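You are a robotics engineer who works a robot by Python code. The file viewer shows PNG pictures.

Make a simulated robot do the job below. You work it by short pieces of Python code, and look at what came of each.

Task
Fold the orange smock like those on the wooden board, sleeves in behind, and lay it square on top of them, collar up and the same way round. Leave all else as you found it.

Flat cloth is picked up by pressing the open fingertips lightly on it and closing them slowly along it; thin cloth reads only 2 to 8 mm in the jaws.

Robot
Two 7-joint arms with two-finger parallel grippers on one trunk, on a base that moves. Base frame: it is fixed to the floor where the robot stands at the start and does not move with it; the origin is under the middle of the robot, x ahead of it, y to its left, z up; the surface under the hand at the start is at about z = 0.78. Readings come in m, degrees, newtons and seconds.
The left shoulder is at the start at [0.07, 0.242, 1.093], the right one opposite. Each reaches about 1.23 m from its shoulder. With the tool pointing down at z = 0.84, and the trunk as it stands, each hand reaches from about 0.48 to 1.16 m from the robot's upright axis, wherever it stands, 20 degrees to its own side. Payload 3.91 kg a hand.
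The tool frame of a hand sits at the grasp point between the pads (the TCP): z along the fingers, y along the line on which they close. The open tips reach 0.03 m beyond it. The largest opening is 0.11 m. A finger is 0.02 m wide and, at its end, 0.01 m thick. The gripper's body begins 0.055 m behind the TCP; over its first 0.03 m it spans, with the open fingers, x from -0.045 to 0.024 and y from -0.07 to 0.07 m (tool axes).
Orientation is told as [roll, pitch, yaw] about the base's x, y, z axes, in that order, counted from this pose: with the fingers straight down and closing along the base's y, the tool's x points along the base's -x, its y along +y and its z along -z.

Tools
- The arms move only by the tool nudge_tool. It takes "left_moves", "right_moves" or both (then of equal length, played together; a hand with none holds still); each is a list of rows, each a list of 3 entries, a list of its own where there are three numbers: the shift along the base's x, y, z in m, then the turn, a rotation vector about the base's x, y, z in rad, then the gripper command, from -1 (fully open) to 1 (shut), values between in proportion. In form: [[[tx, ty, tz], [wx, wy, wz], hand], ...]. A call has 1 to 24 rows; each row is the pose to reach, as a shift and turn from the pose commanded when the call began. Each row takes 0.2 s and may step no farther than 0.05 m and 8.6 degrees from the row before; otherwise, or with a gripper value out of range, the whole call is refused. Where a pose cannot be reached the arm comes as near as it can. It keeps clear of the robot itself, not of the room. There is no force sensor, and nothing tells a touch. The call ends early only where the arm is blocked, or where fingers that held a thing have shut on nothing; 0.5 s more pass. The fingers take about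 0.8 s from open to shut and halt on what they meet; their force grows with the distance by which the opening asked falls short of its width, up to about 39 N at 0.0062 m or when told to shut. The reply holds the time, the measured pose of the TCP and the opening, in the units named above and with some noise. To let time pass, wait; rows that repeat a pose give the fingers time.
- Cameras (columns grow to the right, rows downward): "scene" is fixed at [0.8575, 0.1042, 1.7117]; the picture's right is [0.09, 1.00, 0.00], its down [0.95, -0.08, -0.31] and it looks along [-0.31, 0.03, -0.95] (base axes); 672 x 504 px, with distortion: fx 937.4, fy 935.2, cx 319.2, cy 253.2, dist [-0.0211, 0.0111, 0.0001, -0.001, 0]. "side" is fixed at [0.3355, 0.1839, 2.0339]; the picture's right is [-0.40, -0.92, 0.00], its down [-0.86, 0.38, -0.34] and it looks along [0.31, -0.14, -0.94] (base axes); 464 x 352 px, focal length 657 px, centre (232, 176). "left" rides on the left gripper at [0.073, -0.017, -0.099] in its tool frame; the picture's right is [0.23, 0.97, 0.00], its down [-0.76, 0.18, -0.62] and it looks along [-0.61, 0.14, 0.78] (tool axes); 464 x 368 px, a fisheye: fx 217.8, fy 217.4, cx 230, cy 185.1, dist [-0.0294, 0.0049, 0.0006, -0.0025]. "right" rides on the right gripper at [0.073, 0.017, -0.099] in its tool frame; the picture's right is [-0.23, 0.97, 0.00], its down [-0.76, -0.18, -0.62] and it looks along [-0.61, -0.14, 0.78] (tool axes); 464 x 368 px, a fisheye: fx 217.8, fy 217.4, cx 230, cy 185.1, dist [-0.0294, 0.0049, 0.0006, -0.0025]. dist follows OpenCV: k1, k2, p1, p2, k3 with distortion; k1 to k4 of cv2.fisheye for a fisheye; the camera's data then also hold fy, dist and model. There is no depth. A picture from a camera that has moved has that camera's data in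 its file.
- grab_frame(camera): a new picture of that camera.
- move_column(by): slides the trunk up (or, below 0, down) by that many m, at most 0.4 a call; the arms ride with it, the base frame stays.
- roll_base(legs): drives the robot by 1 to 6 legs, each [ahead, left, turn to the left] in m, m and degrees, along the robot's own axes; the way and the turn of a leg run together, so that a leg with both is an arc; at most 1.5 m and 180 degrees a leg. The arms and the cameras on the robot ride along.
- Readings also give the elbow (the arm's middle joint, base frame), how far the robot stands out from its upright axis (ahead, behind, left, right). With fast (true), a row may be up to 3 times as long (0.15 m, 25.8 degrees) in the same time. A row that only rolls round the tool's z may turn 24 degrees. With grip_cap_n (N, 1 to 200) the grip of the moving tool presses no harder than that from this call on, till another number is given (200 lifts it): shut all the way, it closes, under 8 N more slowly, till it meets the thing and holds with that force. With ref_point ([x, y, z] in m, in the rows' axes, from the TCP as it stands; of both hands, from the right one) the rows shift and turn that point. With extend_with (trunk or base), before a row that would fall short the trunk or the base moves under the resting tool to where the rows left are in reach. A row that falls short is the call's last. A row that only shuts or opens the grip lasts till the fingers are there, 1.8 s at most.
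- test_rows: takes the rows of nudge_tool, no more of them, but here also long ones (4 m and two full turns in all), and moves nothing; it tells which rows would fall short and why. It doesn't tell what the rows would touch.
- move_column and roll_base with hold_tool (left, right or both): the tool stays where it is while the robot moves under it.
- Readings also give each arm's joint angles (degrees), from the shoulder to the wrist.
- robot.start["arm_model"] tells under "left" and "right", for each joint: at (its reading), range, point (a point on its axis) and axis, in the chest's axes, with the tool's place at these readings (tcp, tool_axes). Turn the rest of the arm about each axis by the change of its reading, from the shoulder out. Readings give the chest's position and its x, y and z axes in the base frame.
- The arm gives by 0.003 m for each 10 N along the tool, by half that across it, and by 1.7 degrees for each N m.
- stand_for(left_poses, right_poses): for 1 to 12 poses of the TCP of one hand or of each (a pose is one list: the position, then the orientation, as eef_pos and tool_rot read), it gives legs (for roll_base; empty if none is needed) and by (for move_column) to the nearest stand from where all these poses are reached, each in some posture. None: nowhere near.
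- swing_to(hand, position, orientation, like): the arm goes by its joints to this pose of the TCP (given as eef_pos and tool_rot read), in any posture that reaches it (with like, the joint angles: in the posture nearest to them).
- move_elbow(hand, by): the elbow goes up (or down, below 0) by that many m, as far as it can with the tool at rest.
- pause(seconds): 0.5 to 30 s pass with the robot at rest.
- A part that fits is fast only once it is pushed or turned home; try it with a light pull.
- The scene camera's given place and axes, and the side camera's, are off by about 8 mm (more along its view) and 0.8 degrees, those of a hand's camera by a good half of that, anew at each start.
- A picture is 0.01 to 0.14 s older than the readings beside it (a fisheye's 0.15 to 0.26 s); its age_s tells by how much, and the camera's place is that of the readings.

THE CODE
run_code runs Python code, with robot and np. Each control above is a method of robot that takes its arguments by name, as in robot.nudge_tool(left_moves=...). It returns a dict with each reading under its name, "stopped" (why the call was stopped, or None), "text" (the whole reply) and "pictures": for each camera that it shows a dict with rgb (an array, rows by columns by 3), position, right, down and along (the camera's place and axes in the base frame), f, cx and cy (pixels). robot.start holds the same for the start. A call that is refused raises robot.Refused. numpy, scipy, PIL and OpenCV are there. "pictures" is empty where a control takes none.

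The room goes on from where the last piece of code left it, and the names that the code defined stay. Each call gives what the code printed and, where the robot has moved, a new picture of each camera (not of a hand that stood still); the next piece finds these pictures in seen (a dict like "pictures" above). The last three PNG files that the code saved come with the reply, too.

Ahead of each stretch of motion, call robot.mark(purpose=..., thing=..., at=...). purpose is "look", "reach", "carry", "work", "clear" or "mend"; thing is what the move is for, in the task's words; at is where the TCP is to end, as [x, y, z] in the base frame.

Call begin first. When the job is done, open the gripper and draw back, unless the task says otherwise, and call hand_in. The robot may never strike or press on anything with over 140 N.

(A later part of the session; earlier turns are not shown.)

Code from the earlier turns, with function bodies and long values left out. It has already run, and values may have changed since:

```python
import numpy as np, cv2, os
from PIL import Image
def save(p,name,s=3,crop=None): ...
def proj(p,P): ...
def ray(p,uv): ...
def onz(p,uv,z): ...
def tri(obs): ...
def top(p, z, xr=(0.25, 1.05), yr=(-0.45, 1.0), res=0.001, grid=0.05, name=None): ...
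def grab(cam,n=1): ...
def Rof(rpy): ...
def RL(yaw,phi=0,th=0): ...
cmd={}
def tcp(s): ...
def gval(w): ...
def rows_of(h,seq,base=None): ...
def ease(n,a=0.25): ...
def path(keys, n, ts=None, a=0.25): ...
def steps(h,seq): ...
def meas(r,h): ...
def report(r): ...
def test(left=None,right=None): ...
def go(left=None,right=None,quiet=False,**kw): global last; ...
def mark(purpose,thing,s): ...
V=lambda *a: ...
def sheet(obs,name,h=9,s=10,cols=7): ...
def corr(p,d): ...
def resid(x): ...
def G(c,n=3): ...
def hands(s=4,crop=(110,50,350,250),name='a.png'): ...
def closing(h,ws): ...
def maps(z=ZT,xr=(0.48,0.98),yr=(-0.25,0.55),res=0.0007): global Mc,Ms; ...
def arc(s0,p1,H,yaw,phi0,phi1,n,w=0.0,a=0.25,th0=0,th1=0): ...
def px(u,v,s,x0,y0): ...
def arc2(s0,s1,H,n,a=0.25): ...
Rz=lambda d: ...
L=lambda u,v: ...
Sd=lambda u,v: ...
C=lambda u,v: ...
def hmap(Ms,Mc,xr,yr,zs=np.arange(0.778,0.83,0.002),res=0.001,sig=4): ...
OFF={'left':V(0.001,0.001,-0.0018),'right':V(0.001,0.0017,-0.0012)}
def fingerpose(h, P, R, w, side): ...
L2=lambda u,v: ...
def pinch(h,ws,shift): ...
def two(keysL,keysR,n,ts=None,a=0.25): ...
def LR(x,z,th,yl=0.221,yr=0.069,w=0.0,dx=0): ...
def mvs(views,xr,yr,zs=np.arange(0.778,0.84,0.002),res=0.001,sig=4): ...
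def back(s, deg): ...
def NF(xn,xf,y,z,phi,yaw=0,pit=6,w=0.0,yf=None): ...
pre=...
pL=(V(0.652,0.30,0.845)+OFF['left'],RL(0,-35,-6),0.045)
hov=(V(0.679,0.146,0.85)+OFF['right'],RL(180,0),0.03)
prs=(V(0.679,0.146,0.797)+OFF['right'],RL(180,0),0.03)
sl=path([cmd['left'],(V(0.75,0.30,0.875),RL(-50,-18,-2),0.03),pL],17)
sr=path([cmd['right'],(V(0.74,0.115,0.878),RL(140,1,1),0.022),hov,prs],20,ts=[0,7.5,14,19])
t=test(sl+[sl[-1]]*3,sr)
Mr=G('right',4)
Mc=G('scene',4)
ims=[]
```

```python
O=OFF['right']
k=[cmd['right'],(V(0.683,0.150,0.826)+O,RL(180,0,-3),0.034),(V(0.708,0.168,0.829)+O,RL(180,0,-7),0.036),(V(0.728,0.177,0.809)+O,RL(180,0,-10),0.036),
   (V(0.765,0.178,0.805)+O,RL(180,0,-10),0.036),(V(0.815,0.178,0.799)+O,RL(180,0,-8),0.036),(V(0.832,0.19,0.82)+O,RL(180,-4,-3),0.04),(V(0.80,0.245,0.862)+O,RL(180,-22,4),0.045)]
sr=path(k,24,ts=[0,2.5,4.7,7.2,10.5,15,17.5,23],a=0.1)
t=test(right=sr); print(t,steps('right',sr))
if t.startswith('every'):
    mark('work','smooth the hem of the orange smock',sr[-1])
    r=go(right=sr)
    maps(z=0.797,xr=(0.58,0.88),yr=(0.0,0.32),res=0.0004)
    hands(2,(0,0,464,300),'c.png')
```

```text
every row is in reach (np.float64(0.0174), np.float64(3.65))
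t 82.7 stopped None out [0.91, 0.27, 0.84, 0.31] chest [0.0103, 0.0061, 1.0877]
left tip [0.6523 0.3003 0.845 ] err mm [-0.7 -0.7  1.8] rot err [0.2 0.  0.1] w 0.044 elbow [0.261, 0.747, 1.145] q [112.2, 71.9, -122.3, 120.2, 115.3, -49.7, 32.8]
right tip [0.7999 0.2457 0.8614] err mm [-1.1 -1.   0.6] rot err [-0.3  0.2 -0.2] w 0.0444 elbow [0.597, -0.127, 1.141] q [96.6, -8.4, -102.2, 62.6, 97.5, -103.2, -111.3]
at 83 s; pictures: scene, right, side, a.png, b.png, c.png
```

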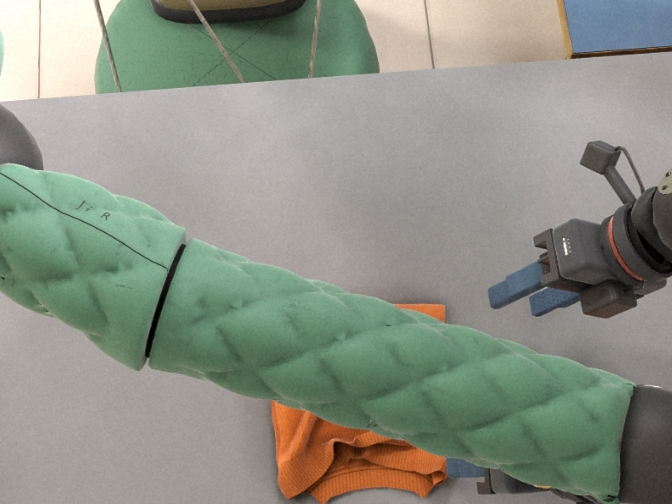

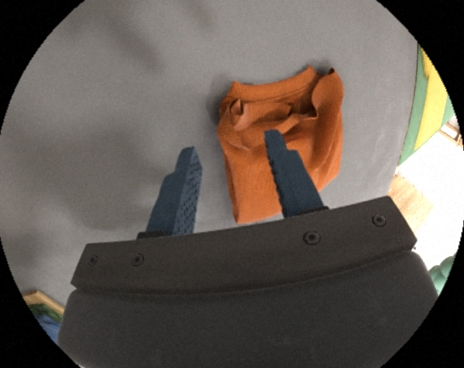

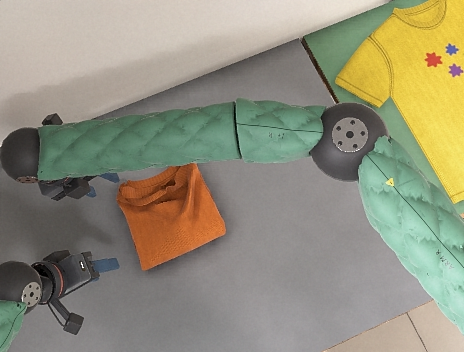

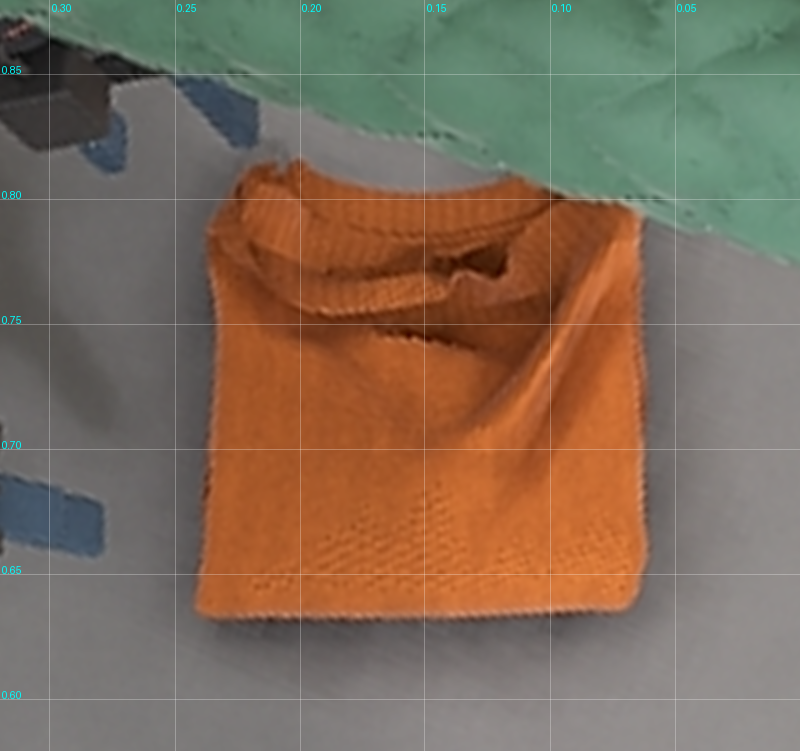

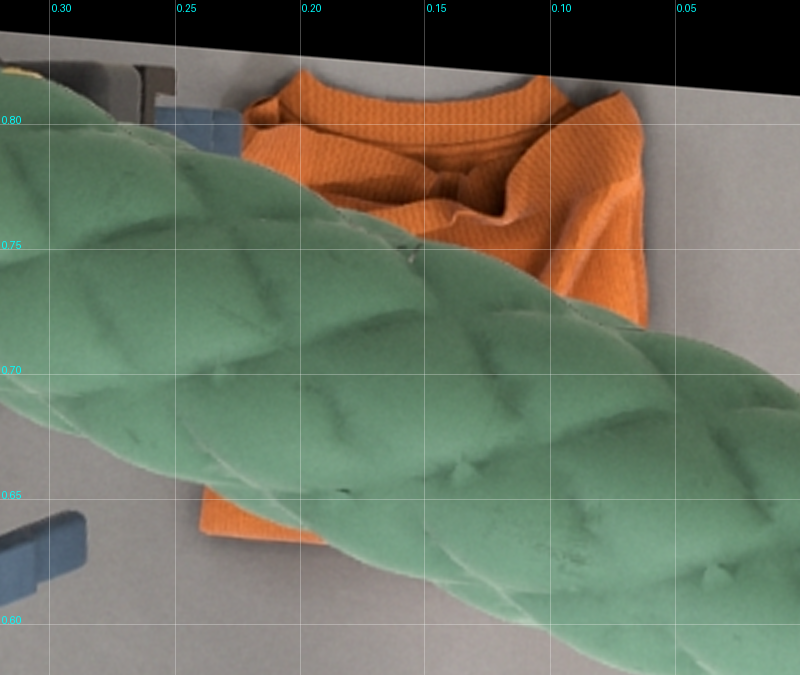

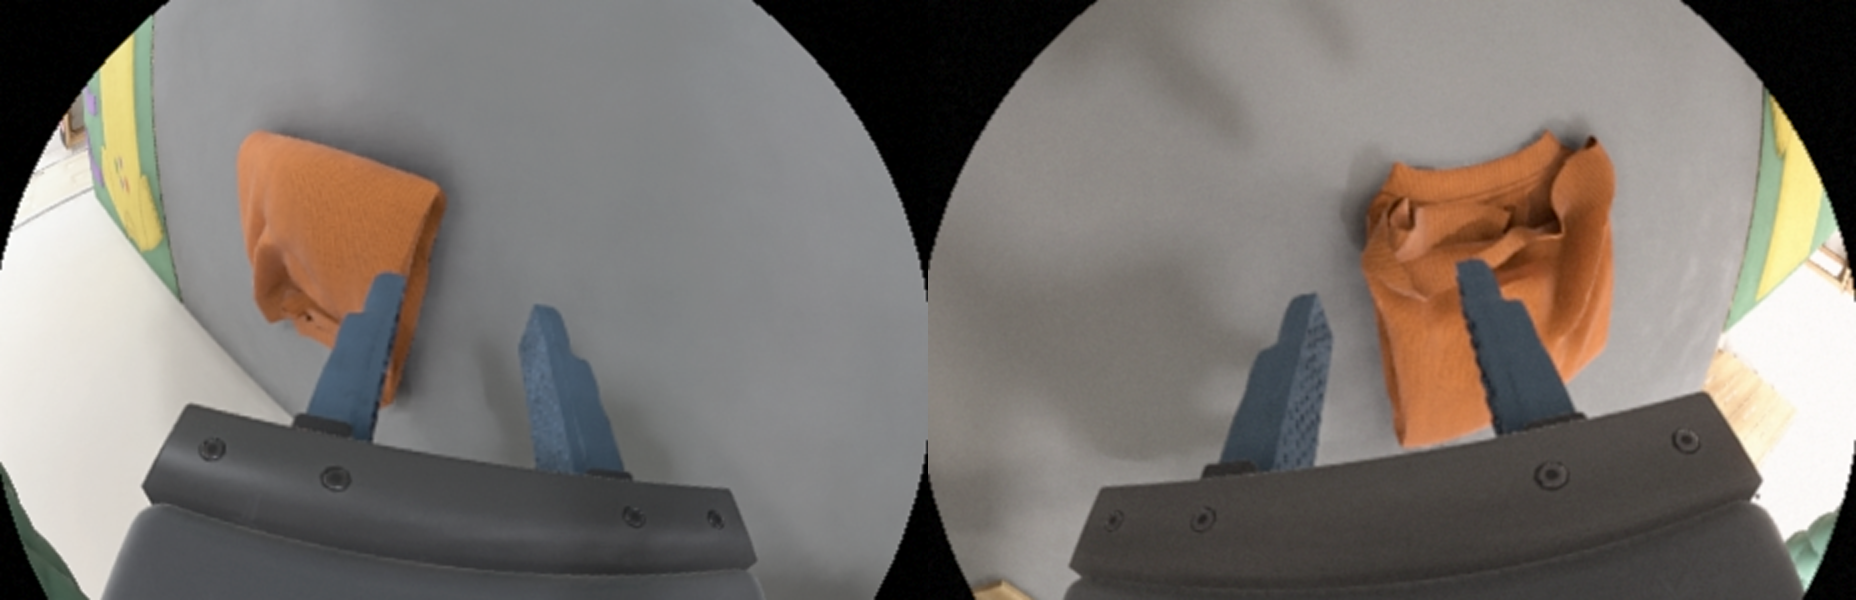

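```python
Ml=G('left',6);Mr=G('right',6)
H,Cf=mvs([Ms,Ml,Mr],(0.62,0.83),(0.05,0.25))
print('y   ',[round(0.25-j*0.001,2) for j in range(10,200,10)])
for x in np.arange(0.80,0.63,-0.01):
    i=int(round((0.83-x)/0.001)); print('%.2f'%x,' '.join(('%3d'%round((H[i,j]-0.78)*1000) if Cf[i,j]>0.55 else '  .') for j in range(10,200,10)))
gam=lambda p:np.clip((p['rgb']/255.)**0.75*270,0,255).astype(np.uint8)
save(gam(Ml),'a.png',8,(105,55,245,215)); save(gam(Mr),'b.png',8,(200,55,355,235)); save(gam(Ms),'c.png',8,(105,150,240,280))
```

```text
y    [0.24, 0.23, 0.22, 0.21, 0.2, 0.19, 0.18, 0.17, 0.16, 0.15, 0.14, 0.13, 0.12, 0.11, 0.1, 0.09, 0.08, 0.07, 0.06]
0.80   .   .   .   .   .   .   2   .   .   4   4   2   6   .  10  10  42  26   .
0.79   .   .   .   .   .   .   .   .   .   .  10  10   8   .  12   .  26  24   .
0.78  20  18   .  36   .   .  52   .  52  52   .   .  14  14  20  22  26  26  26
0.77  18  20   .  26   .   .   .  40  40   .   .   .   .  52  18  22  28  24  26
0.76  12  12   .  20   .   .   .  38  20  18  16  26  26  56  16  32  30  22  24
0.75   8   8   .   .   .   .   .  42  56   .   .   .   .  22  18  34   2  20  26
0.74   4   .  -2   .   .   .   .   .  22  22  22  46  20  18  36   .  20  18  26
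0.73   2   .   .  54   .  16   .   .  20  22  24  22  24   .  36   2  30  26  26
0.72   4   .   .  58   .   .   .   .   0  10  28   .  30  40  -2  54  30  26  26
0.71   4   .   .   .   .   .   .   .  48   .   .  36  40  38   2  34  30  26  28
0.70   2   .   .   .   .   .   .   .  58  34   .  40  38  38  36  34  30  26  28
0.69   .  56  58   .   .  50   .   .   .   .   .  38   .  34  36  36  28  26  28
0.68  22  20  26   .   .   .   .   .   .   .   .  56  58  36  36  34  28  26  28
0.67  20  22  28   .   .   .  32   .   .   .   .  56   .  40  42   .  28  26  28
0.66  20  20   2   .   .   .  54   .   .   .   .  26   .   .   2   0  26  24  26
0.65  16  16  20  20  22   8  10   .   .   .  22   .  52  32   2  22  22  24  26
0.64  14  16  18  22  22  24  20   .   .   .  26   .   .  40  24  24  22   .  26
0.63  14  18  20  22  26  30  46  46   2  52  30   .   6   8   .   .  22  -2  24
at 83 s; pictures: a.png, b.png, c.png
```

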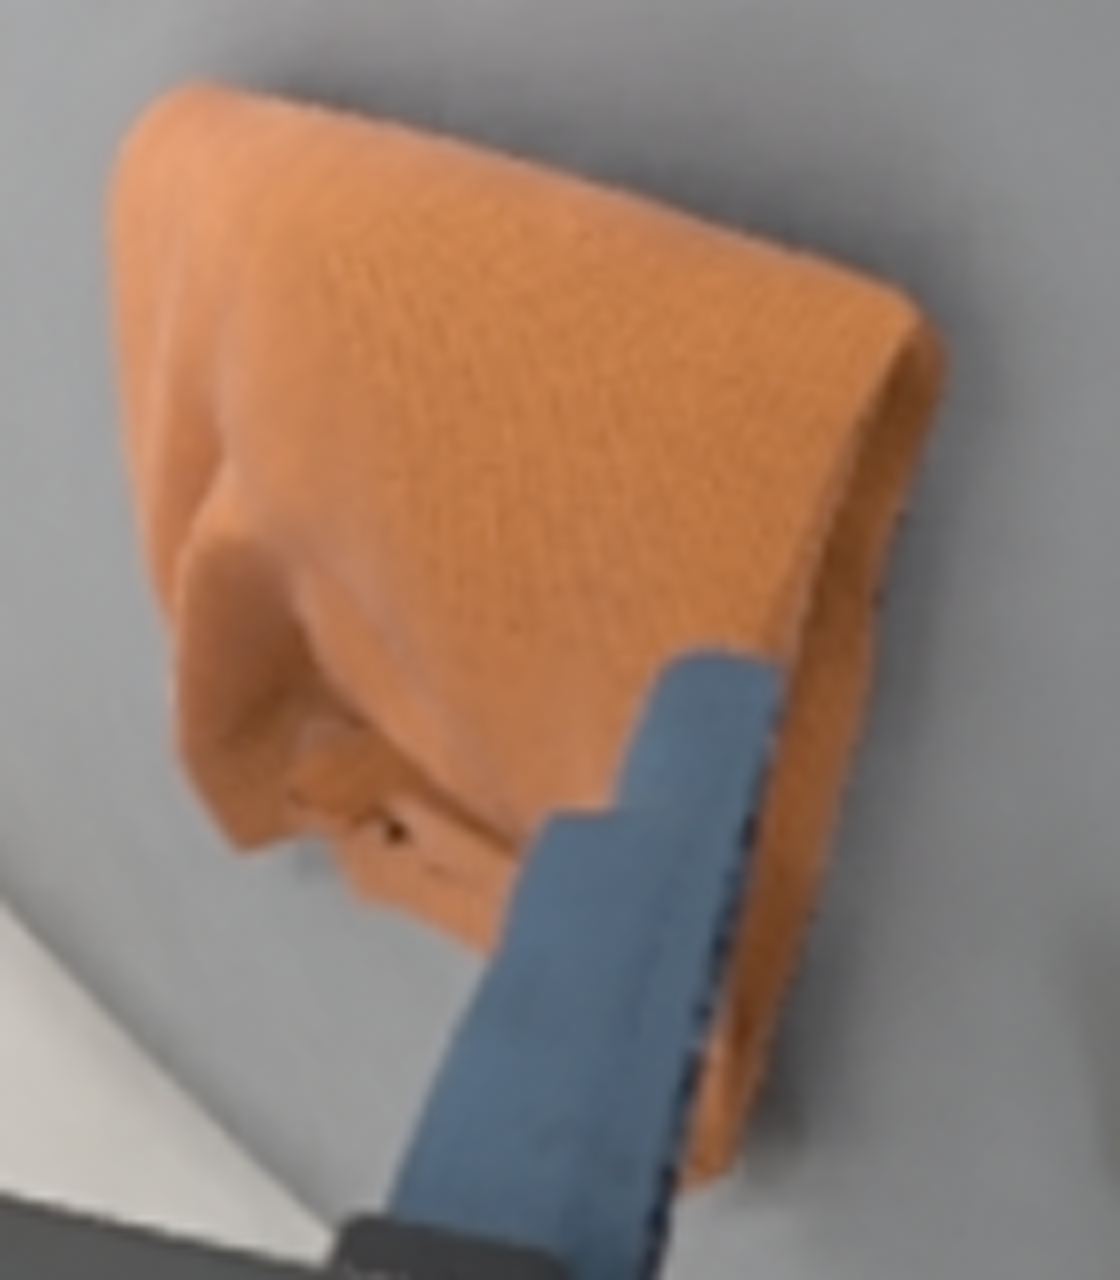

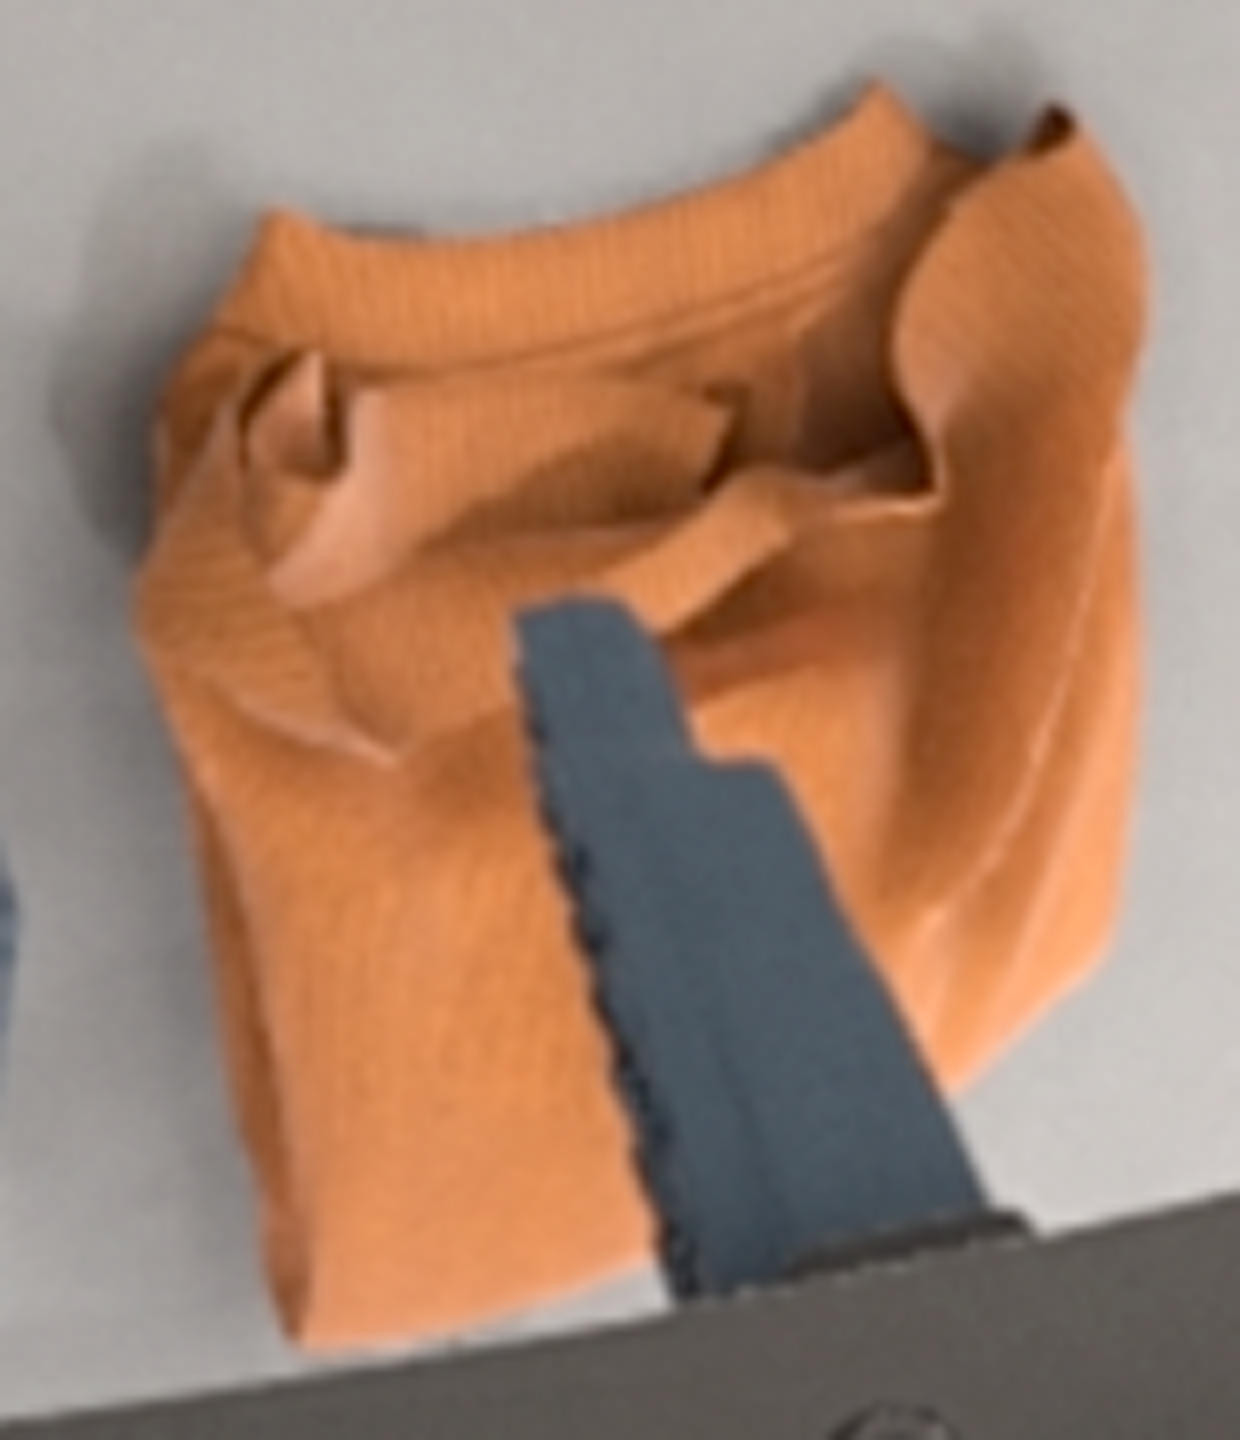

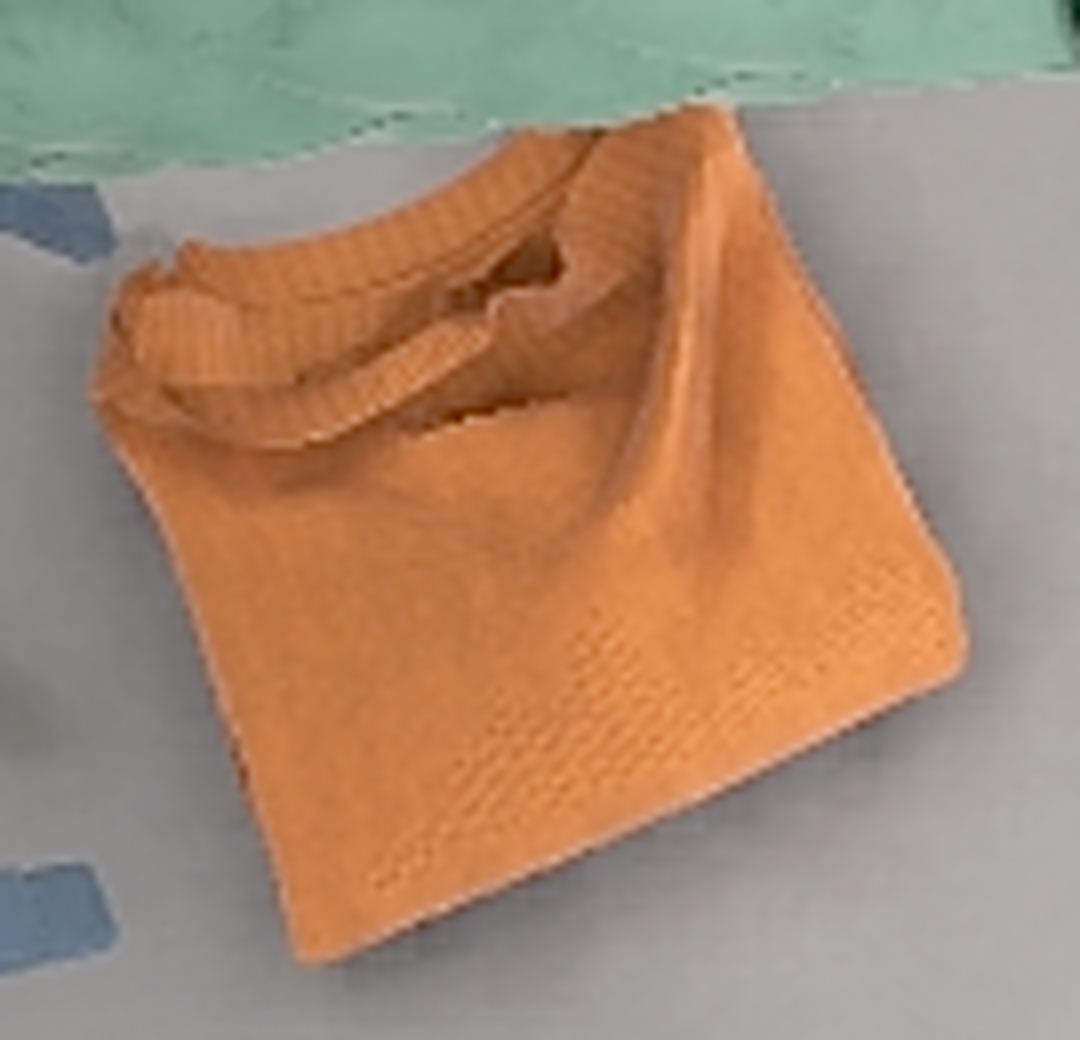

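```python
ims=[]
for z in (0.784,0.80):
    ims.append(np.hstack([top(p,z,(0.62,0.83),(0.17,0.27),0.0004,0.01)[:520,:250] for p in (Ml,Mr,Ms)]))
Image.fromarray(np.hstack(ims)).save('a.png')
```

```text
at 83 s; pictures: a.png
```

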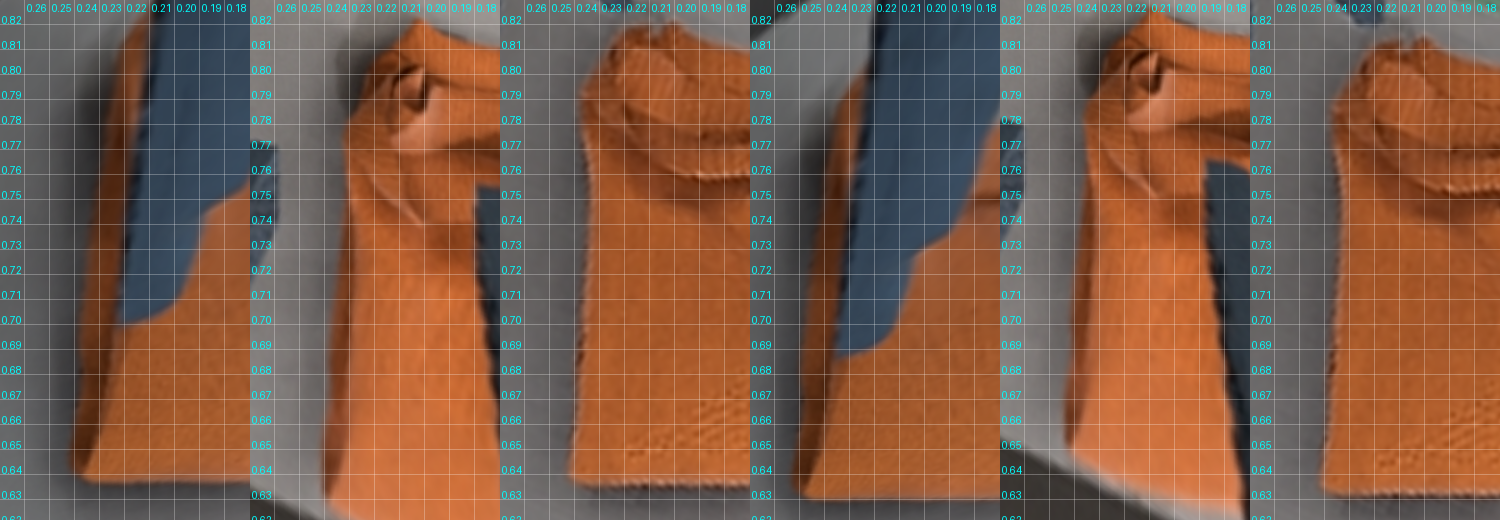

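```python
PIT=4.5
def edgepose(h,x,yin,w,lam,dz=0.0,grip=None):
    R=RL(0,-lam,-PIT) if h=='left' else RL(180,-lam,PIT)
    l=np.radians(lam); zout=0.780+0.010*np.sin(l)+0.0008+dz
    T=V(x,yin+w/2*np.cos(l),zout+w/2*np.sin(l))
    return (T+OFF[h],R,w if grip is None else grip)
gL=edgepose('left',0.653,0.209,0.038,14,-0.0005); gR=edgepose('right',0.775,0.196,0.044,12,-0.0005)
up=lambda s,d,dy=0:(s[0]+V(0,dy,d),s[1],s[2])
sl=path([cmd['left'],up(gL,0.036,0.008),up(gL,0.015,0.001),gL],11,ts=[0,6,8.7,11]); sr=path([cmd['right'],up(gR,0.04,0.005),up(gR,0.017,0.001),gR],11,ts=[0,5.5,8.5,11])
t=test(sl,sr); print(t,steps('left',sl),steps('right',sr))
if t.startswith('every'):
    mark('reach','the left edge of the folded orange smock',gL)
    r=go(sl,sr)
    hands(5,(140,70,330,230),'c.png')
```

```text
every row is in reach (np.float64(0.0182), np.float64(4.35)) (np.float64(0.0122), np.float64(2.26))
t 85.1 stopped None out [0.89, 0.27, 0.78, 0.31] chest [0.0108, 0.0045, 1.0882]
left tip [0.6528 0.228  0.7881] err mm [-1.2 -0.5  2.6] rot err [ 0.  -0.1  0.2] w 0.0381 elbow [0.379, 0.68, 1.175] q [109.1, 57.1, -122.8, 123.1, 91.8, -56.1, 61.7]
right tip [0.7749 0.218  0.7874] err mm [-1.1 -1.3  1.6] rot err [-0.2  0.2  0.1] w 0.0442 elbow [0.61, -0.202, 1.098] q [91.7, -0.5, -101.2, 74.0, 95.4, -92.3, -106.7]
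at 85 s; pictures: scene, right, left, side, c.png
```

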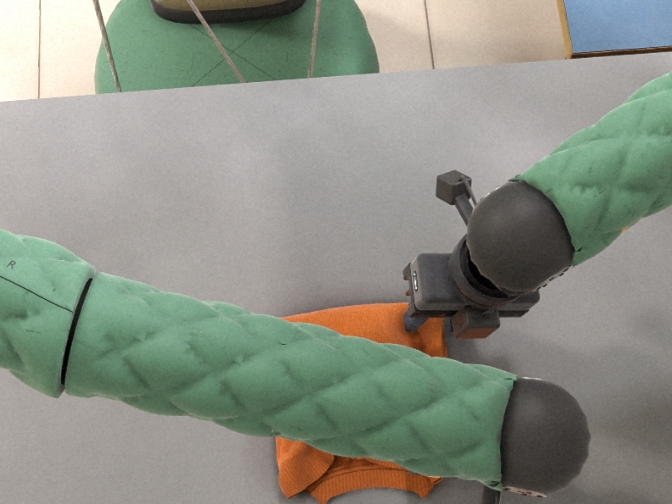

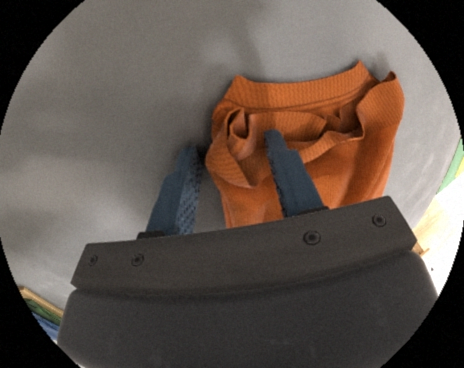

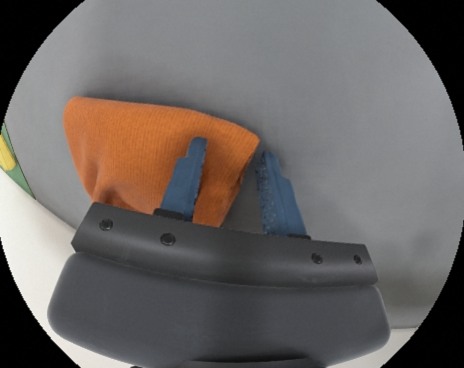

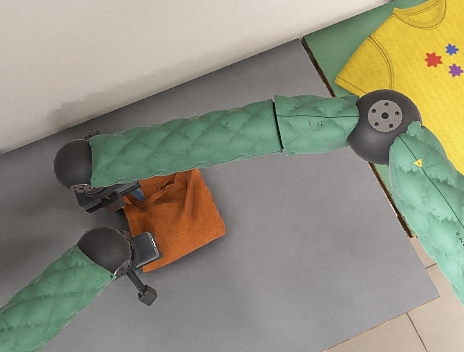

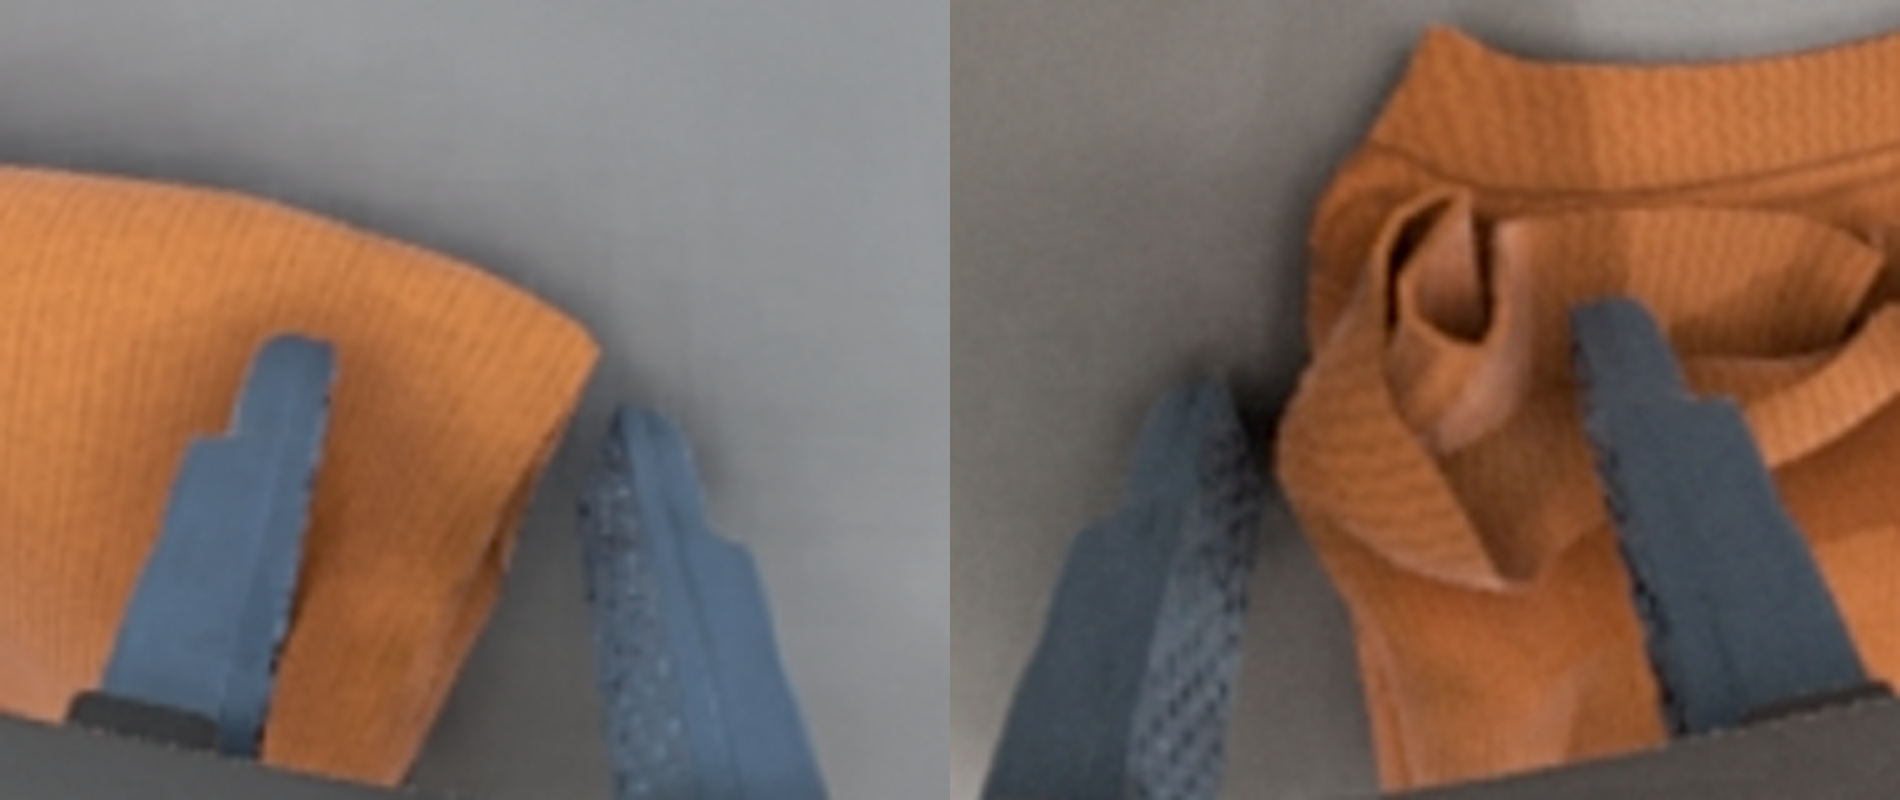

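```python
def sweep(h,x,yin,hin,ws,wend):
    lam=lambda w:np.degrees(np.arcsin(hin/(w+0.010)))
    return [edgepose(h,x,yin,w,lam(w),-0.0004) for w in ws]+[edgepose(h,x,yin,wend,lam(wend),-0.0002,grip=0.0)]
sl=sweep('left',0.653,0.209,0.0092,[0.038,0.0345,0.031,0.0275,0.024,0.0205,0.017,0.0135],0.012)
sr=sweep('right',0.775,0.196,0.0064,[0.044,0.0395,0.035,0.0305,0.026,0.0215,0.017,0.0125],0.009)
t=test(sl,sr); print(t,steps('left',sl),steps('right',sr))
if t.startswith('every'):
    mark('work','pinch the left edge of the folded orange smock',sl[-1])
    r=go(sl,sr)
    hands(5,(140,70,330,230),'c.png')
```

```text
every row is in reach (np.float64(0.0017), np.float64(3.13)) (np.float64(0.0033), np.float64(5.19))
t 87.4 stopped None out [0.89, 0.27, 0.79, 0.31] chest [0.0105, 0.005, 1.0874]
left tip [0.653  0.2146 0.7889] err mm [-1.  -0.9  3.4] rot err [ 0.  -0.1  0.2] w 0.0062 elbow [0.361, 0.695, 1.153] q [106.2, 60.1, -120.6, 122.3, 98.2, -48.5, 54.2]
right tip [0.7752 0.2011 0.7861] err mm [-0.8 -0.8  1.8] rot err [-0.2  0.3  0. ] w 0.0064 elbow [0.609, -0.187, 1.105] q [92.8, -2.1, -103.9, 72.5, 95.3, -97.5, -107.2]
at 87 s; pictures: scene, right, left, side, c.png
```

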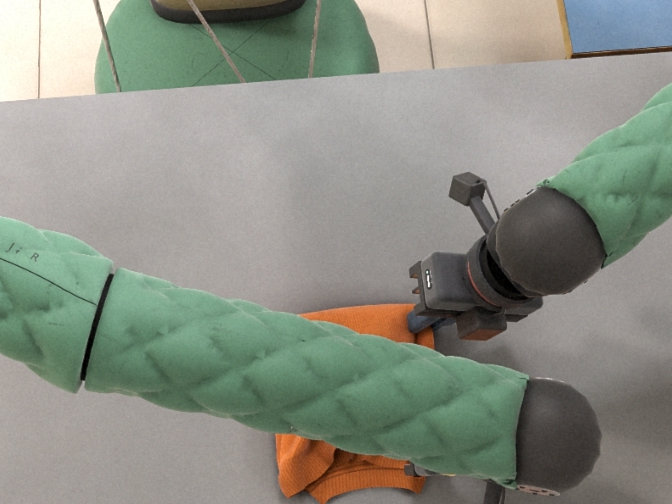

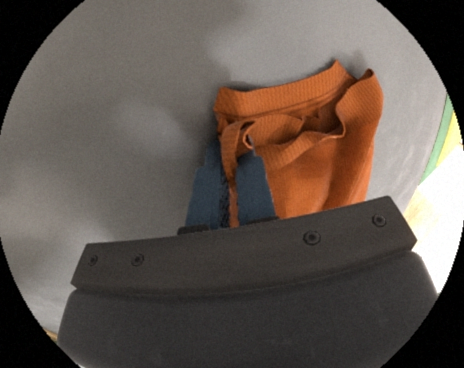

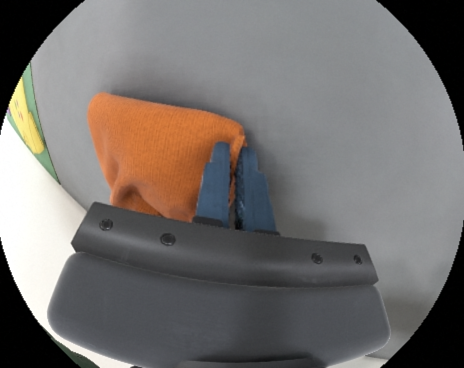

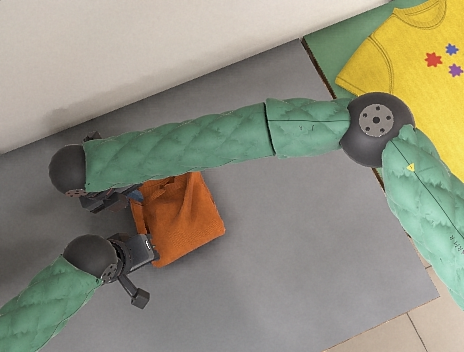

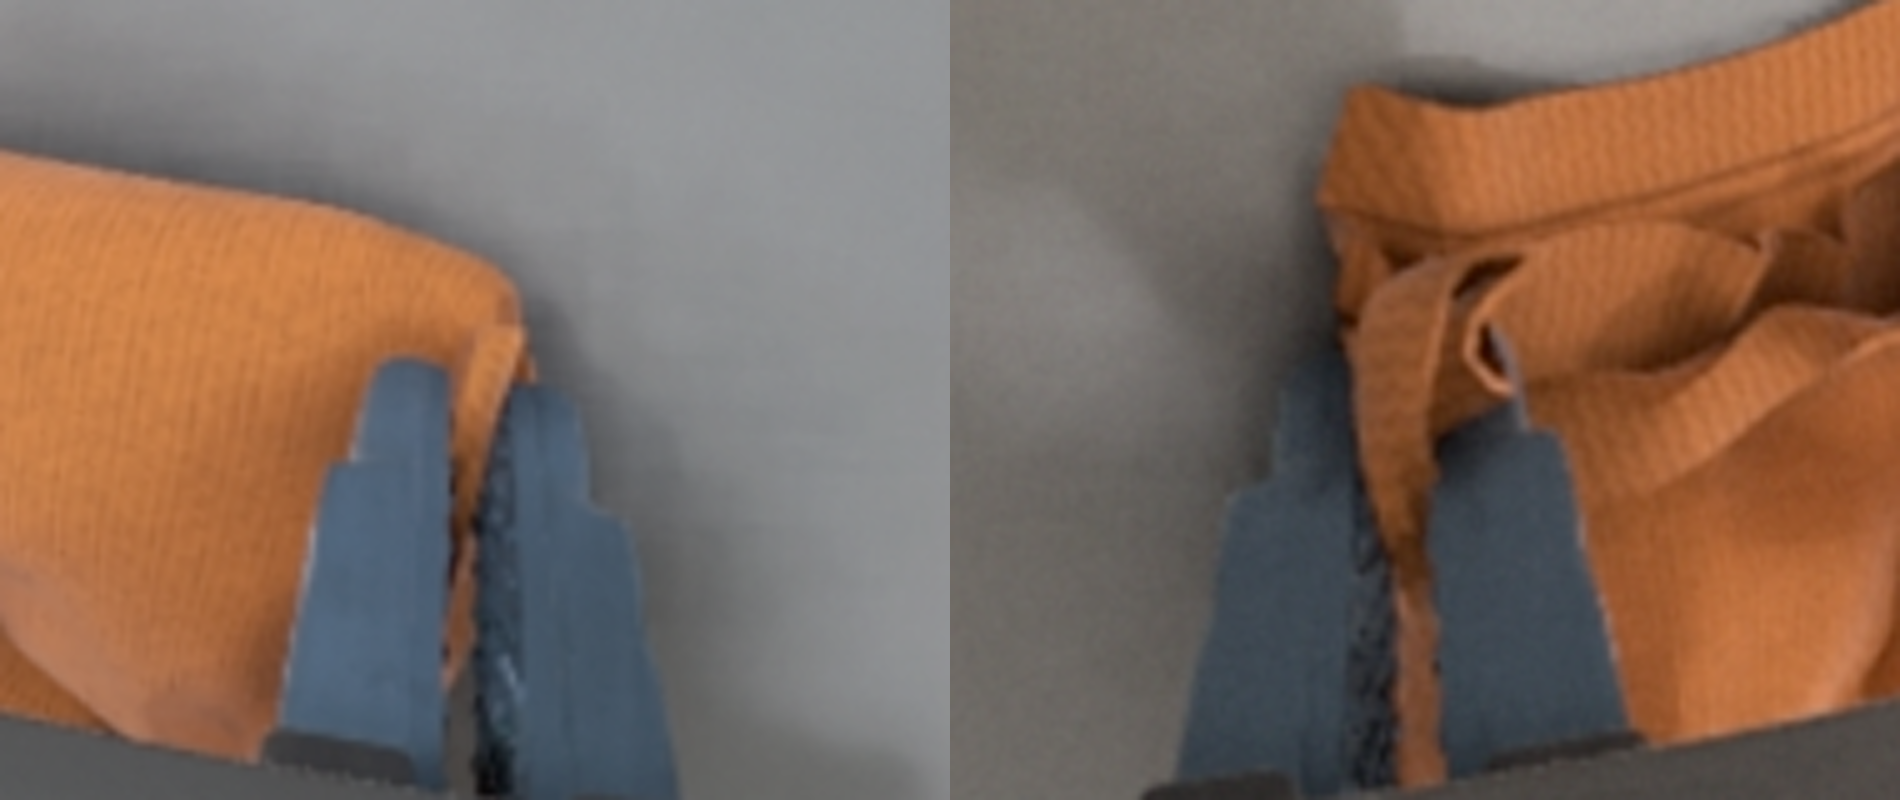

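```python
def pair(yn,zn,al,phi,xn=0.653,yaw=0,w=0.0,d=0.0135,phif=None):
    Q=Rz(yaw); a=np.radians(al); N=V(xn,yn,zn); Fp=N+Q.apply(V(0.1225,-d*np.cos(a),-d*np.sin(a)))
    return (N+OFF['left'],Q*RL(0,phi,-PIT),w),(Fp+OFF['right'],Q*RL(180,phi if phif is None else phif,PIT),w)
k=[pair(0.212,0.812,10,-23,phif=-20),pair(0.196,0.858,28,-20)]
sl,sr=two([q[0] for q in k],[q[1] for q in k],7,ts=[0,1,2.8],a=0.35)
t=test(sl,sr); print(t)
if t.startswith('every'):
    mark('carry','the folded orange smock',sl[-1])
    r=go(sl,sr)
    hands(4,(130,50,370,260),'c.png')
```

```text
every row is in reach
t 89.7 stopped None out [0.89, 0.27, 0.78, 0.31] chest [0.0111, 0.0044, 1.0869]
left tip [0.6533 0.1966 0.8577] err mm [-0.7 -0.4  1.5] rot err [-0.3 -0.1 -0.2] w 0.0048 elbow [0.37, 0.682, 1.191] q [112.2, 57.6, -118.4, 123.8, 100.4, -55.8, 59.1]
right tip [0.7755 0.1852 0.8512] err mm [-1.  -0.5  0.7] rot err [ 0.2  0.2 -0. ] w 0.0064 elbow [0.608, -0.207, 1.145] q [96.9, 0.1, -101.9, 75.4, 98.1, -100.3, -107.1]
at 90 s; pictures: scene, right, left, side, c.png
```

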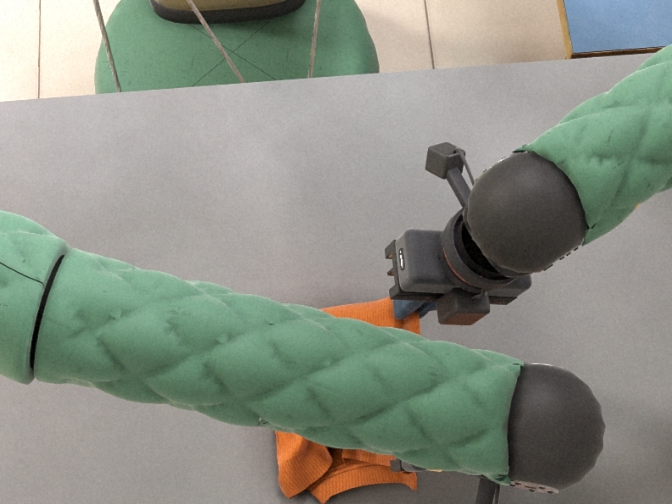

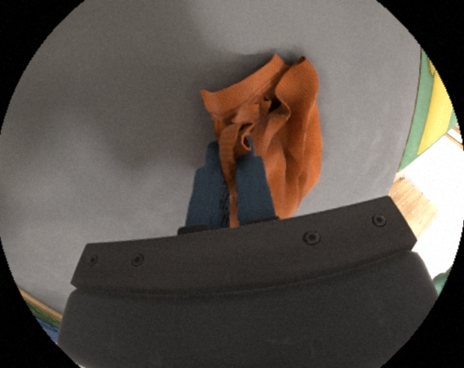

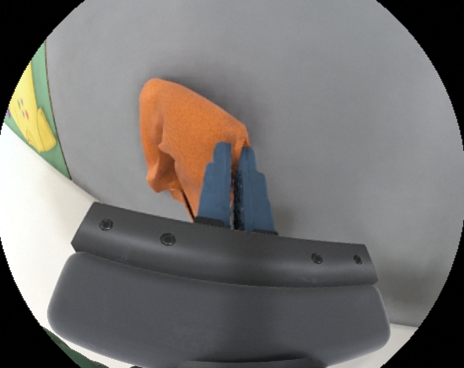

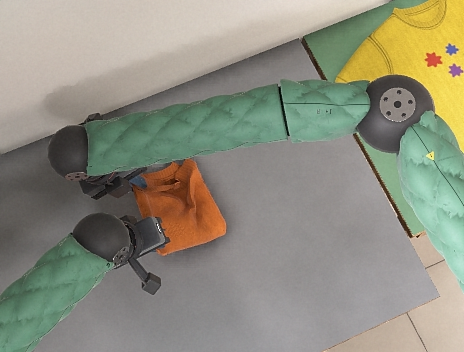

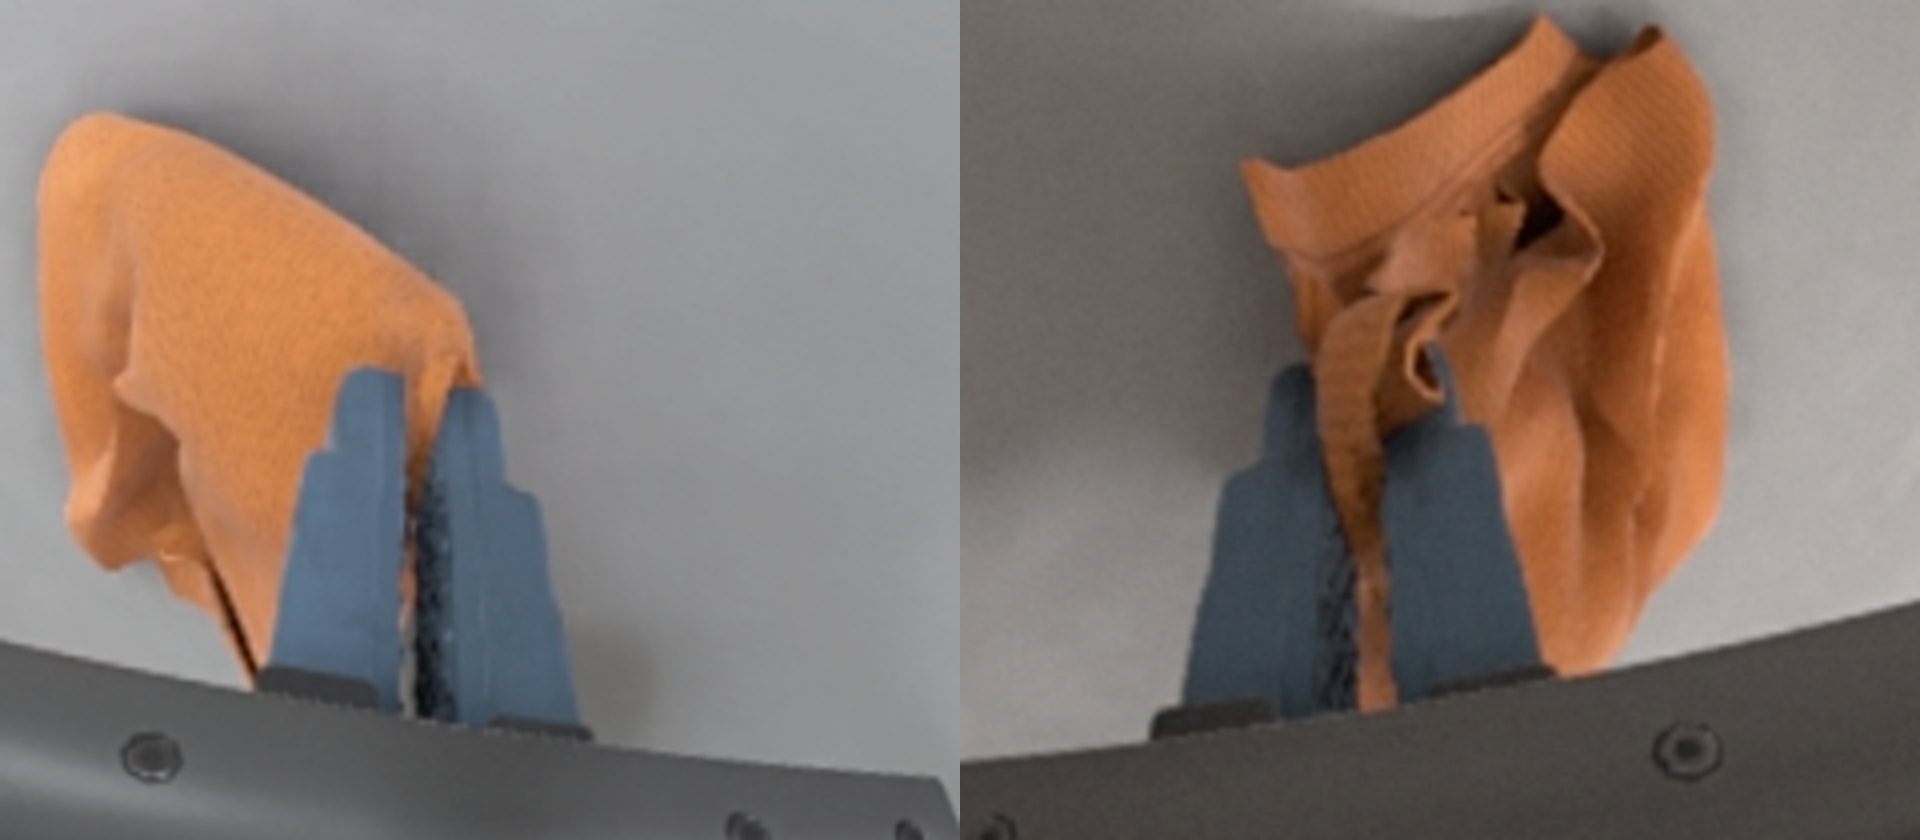

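```python
k=[pair(0.165,0.905,50,-10),pair(0.147,0.955,72,3),pair(0.155,1.0,88,15),pair(0.175,1.028,90,22)]
sl,sr=two([q[0] for q in k],[q[1] for q in k],13,ts=[0,1.1,2.2,3.2,4],a=0.3)
t=test(sl,sr); print(t,steps('left',sl))
if t.startswith('every'):
    mark('carry','the folded orange smock',sl[-1])
    r=go(sl,sr)
    hands(4,(130,50,370,260),'c.png')
    Ms=G('side',4);Mc=G('scene',4)
```

```text
every row is in reach (np.float64(0.0213), np.float64(4.81))
t 92.8 stopped None out [0.89, 0.27, 0.63, 0.44] chest [0.0113, 0.0016, 1.0879]
left tip [0.6534 0.1751 1.0281] err mm [-0.6 -0.9  1.9] rot err [-0.  -0.2 -0.2] w 0.0048 elbow [0.428, 0.53, 1.377] q [131.2, 35.5, -120.8, 119.0, 105.5, -91.3, 72.6]
right tip [0.7756 0.1756 1.0137] err mm [-0.9 -1.1  0.4] rot err [-0.3 -0.   0.1] w 0.0063 elbow [0.595, -0.366, 1.144] q [95.5, 17.0, -82.6, 88.7, 105.3, -79.4, -107.1]
at 93 s; pictures: scene, right, left, side, c.png
```

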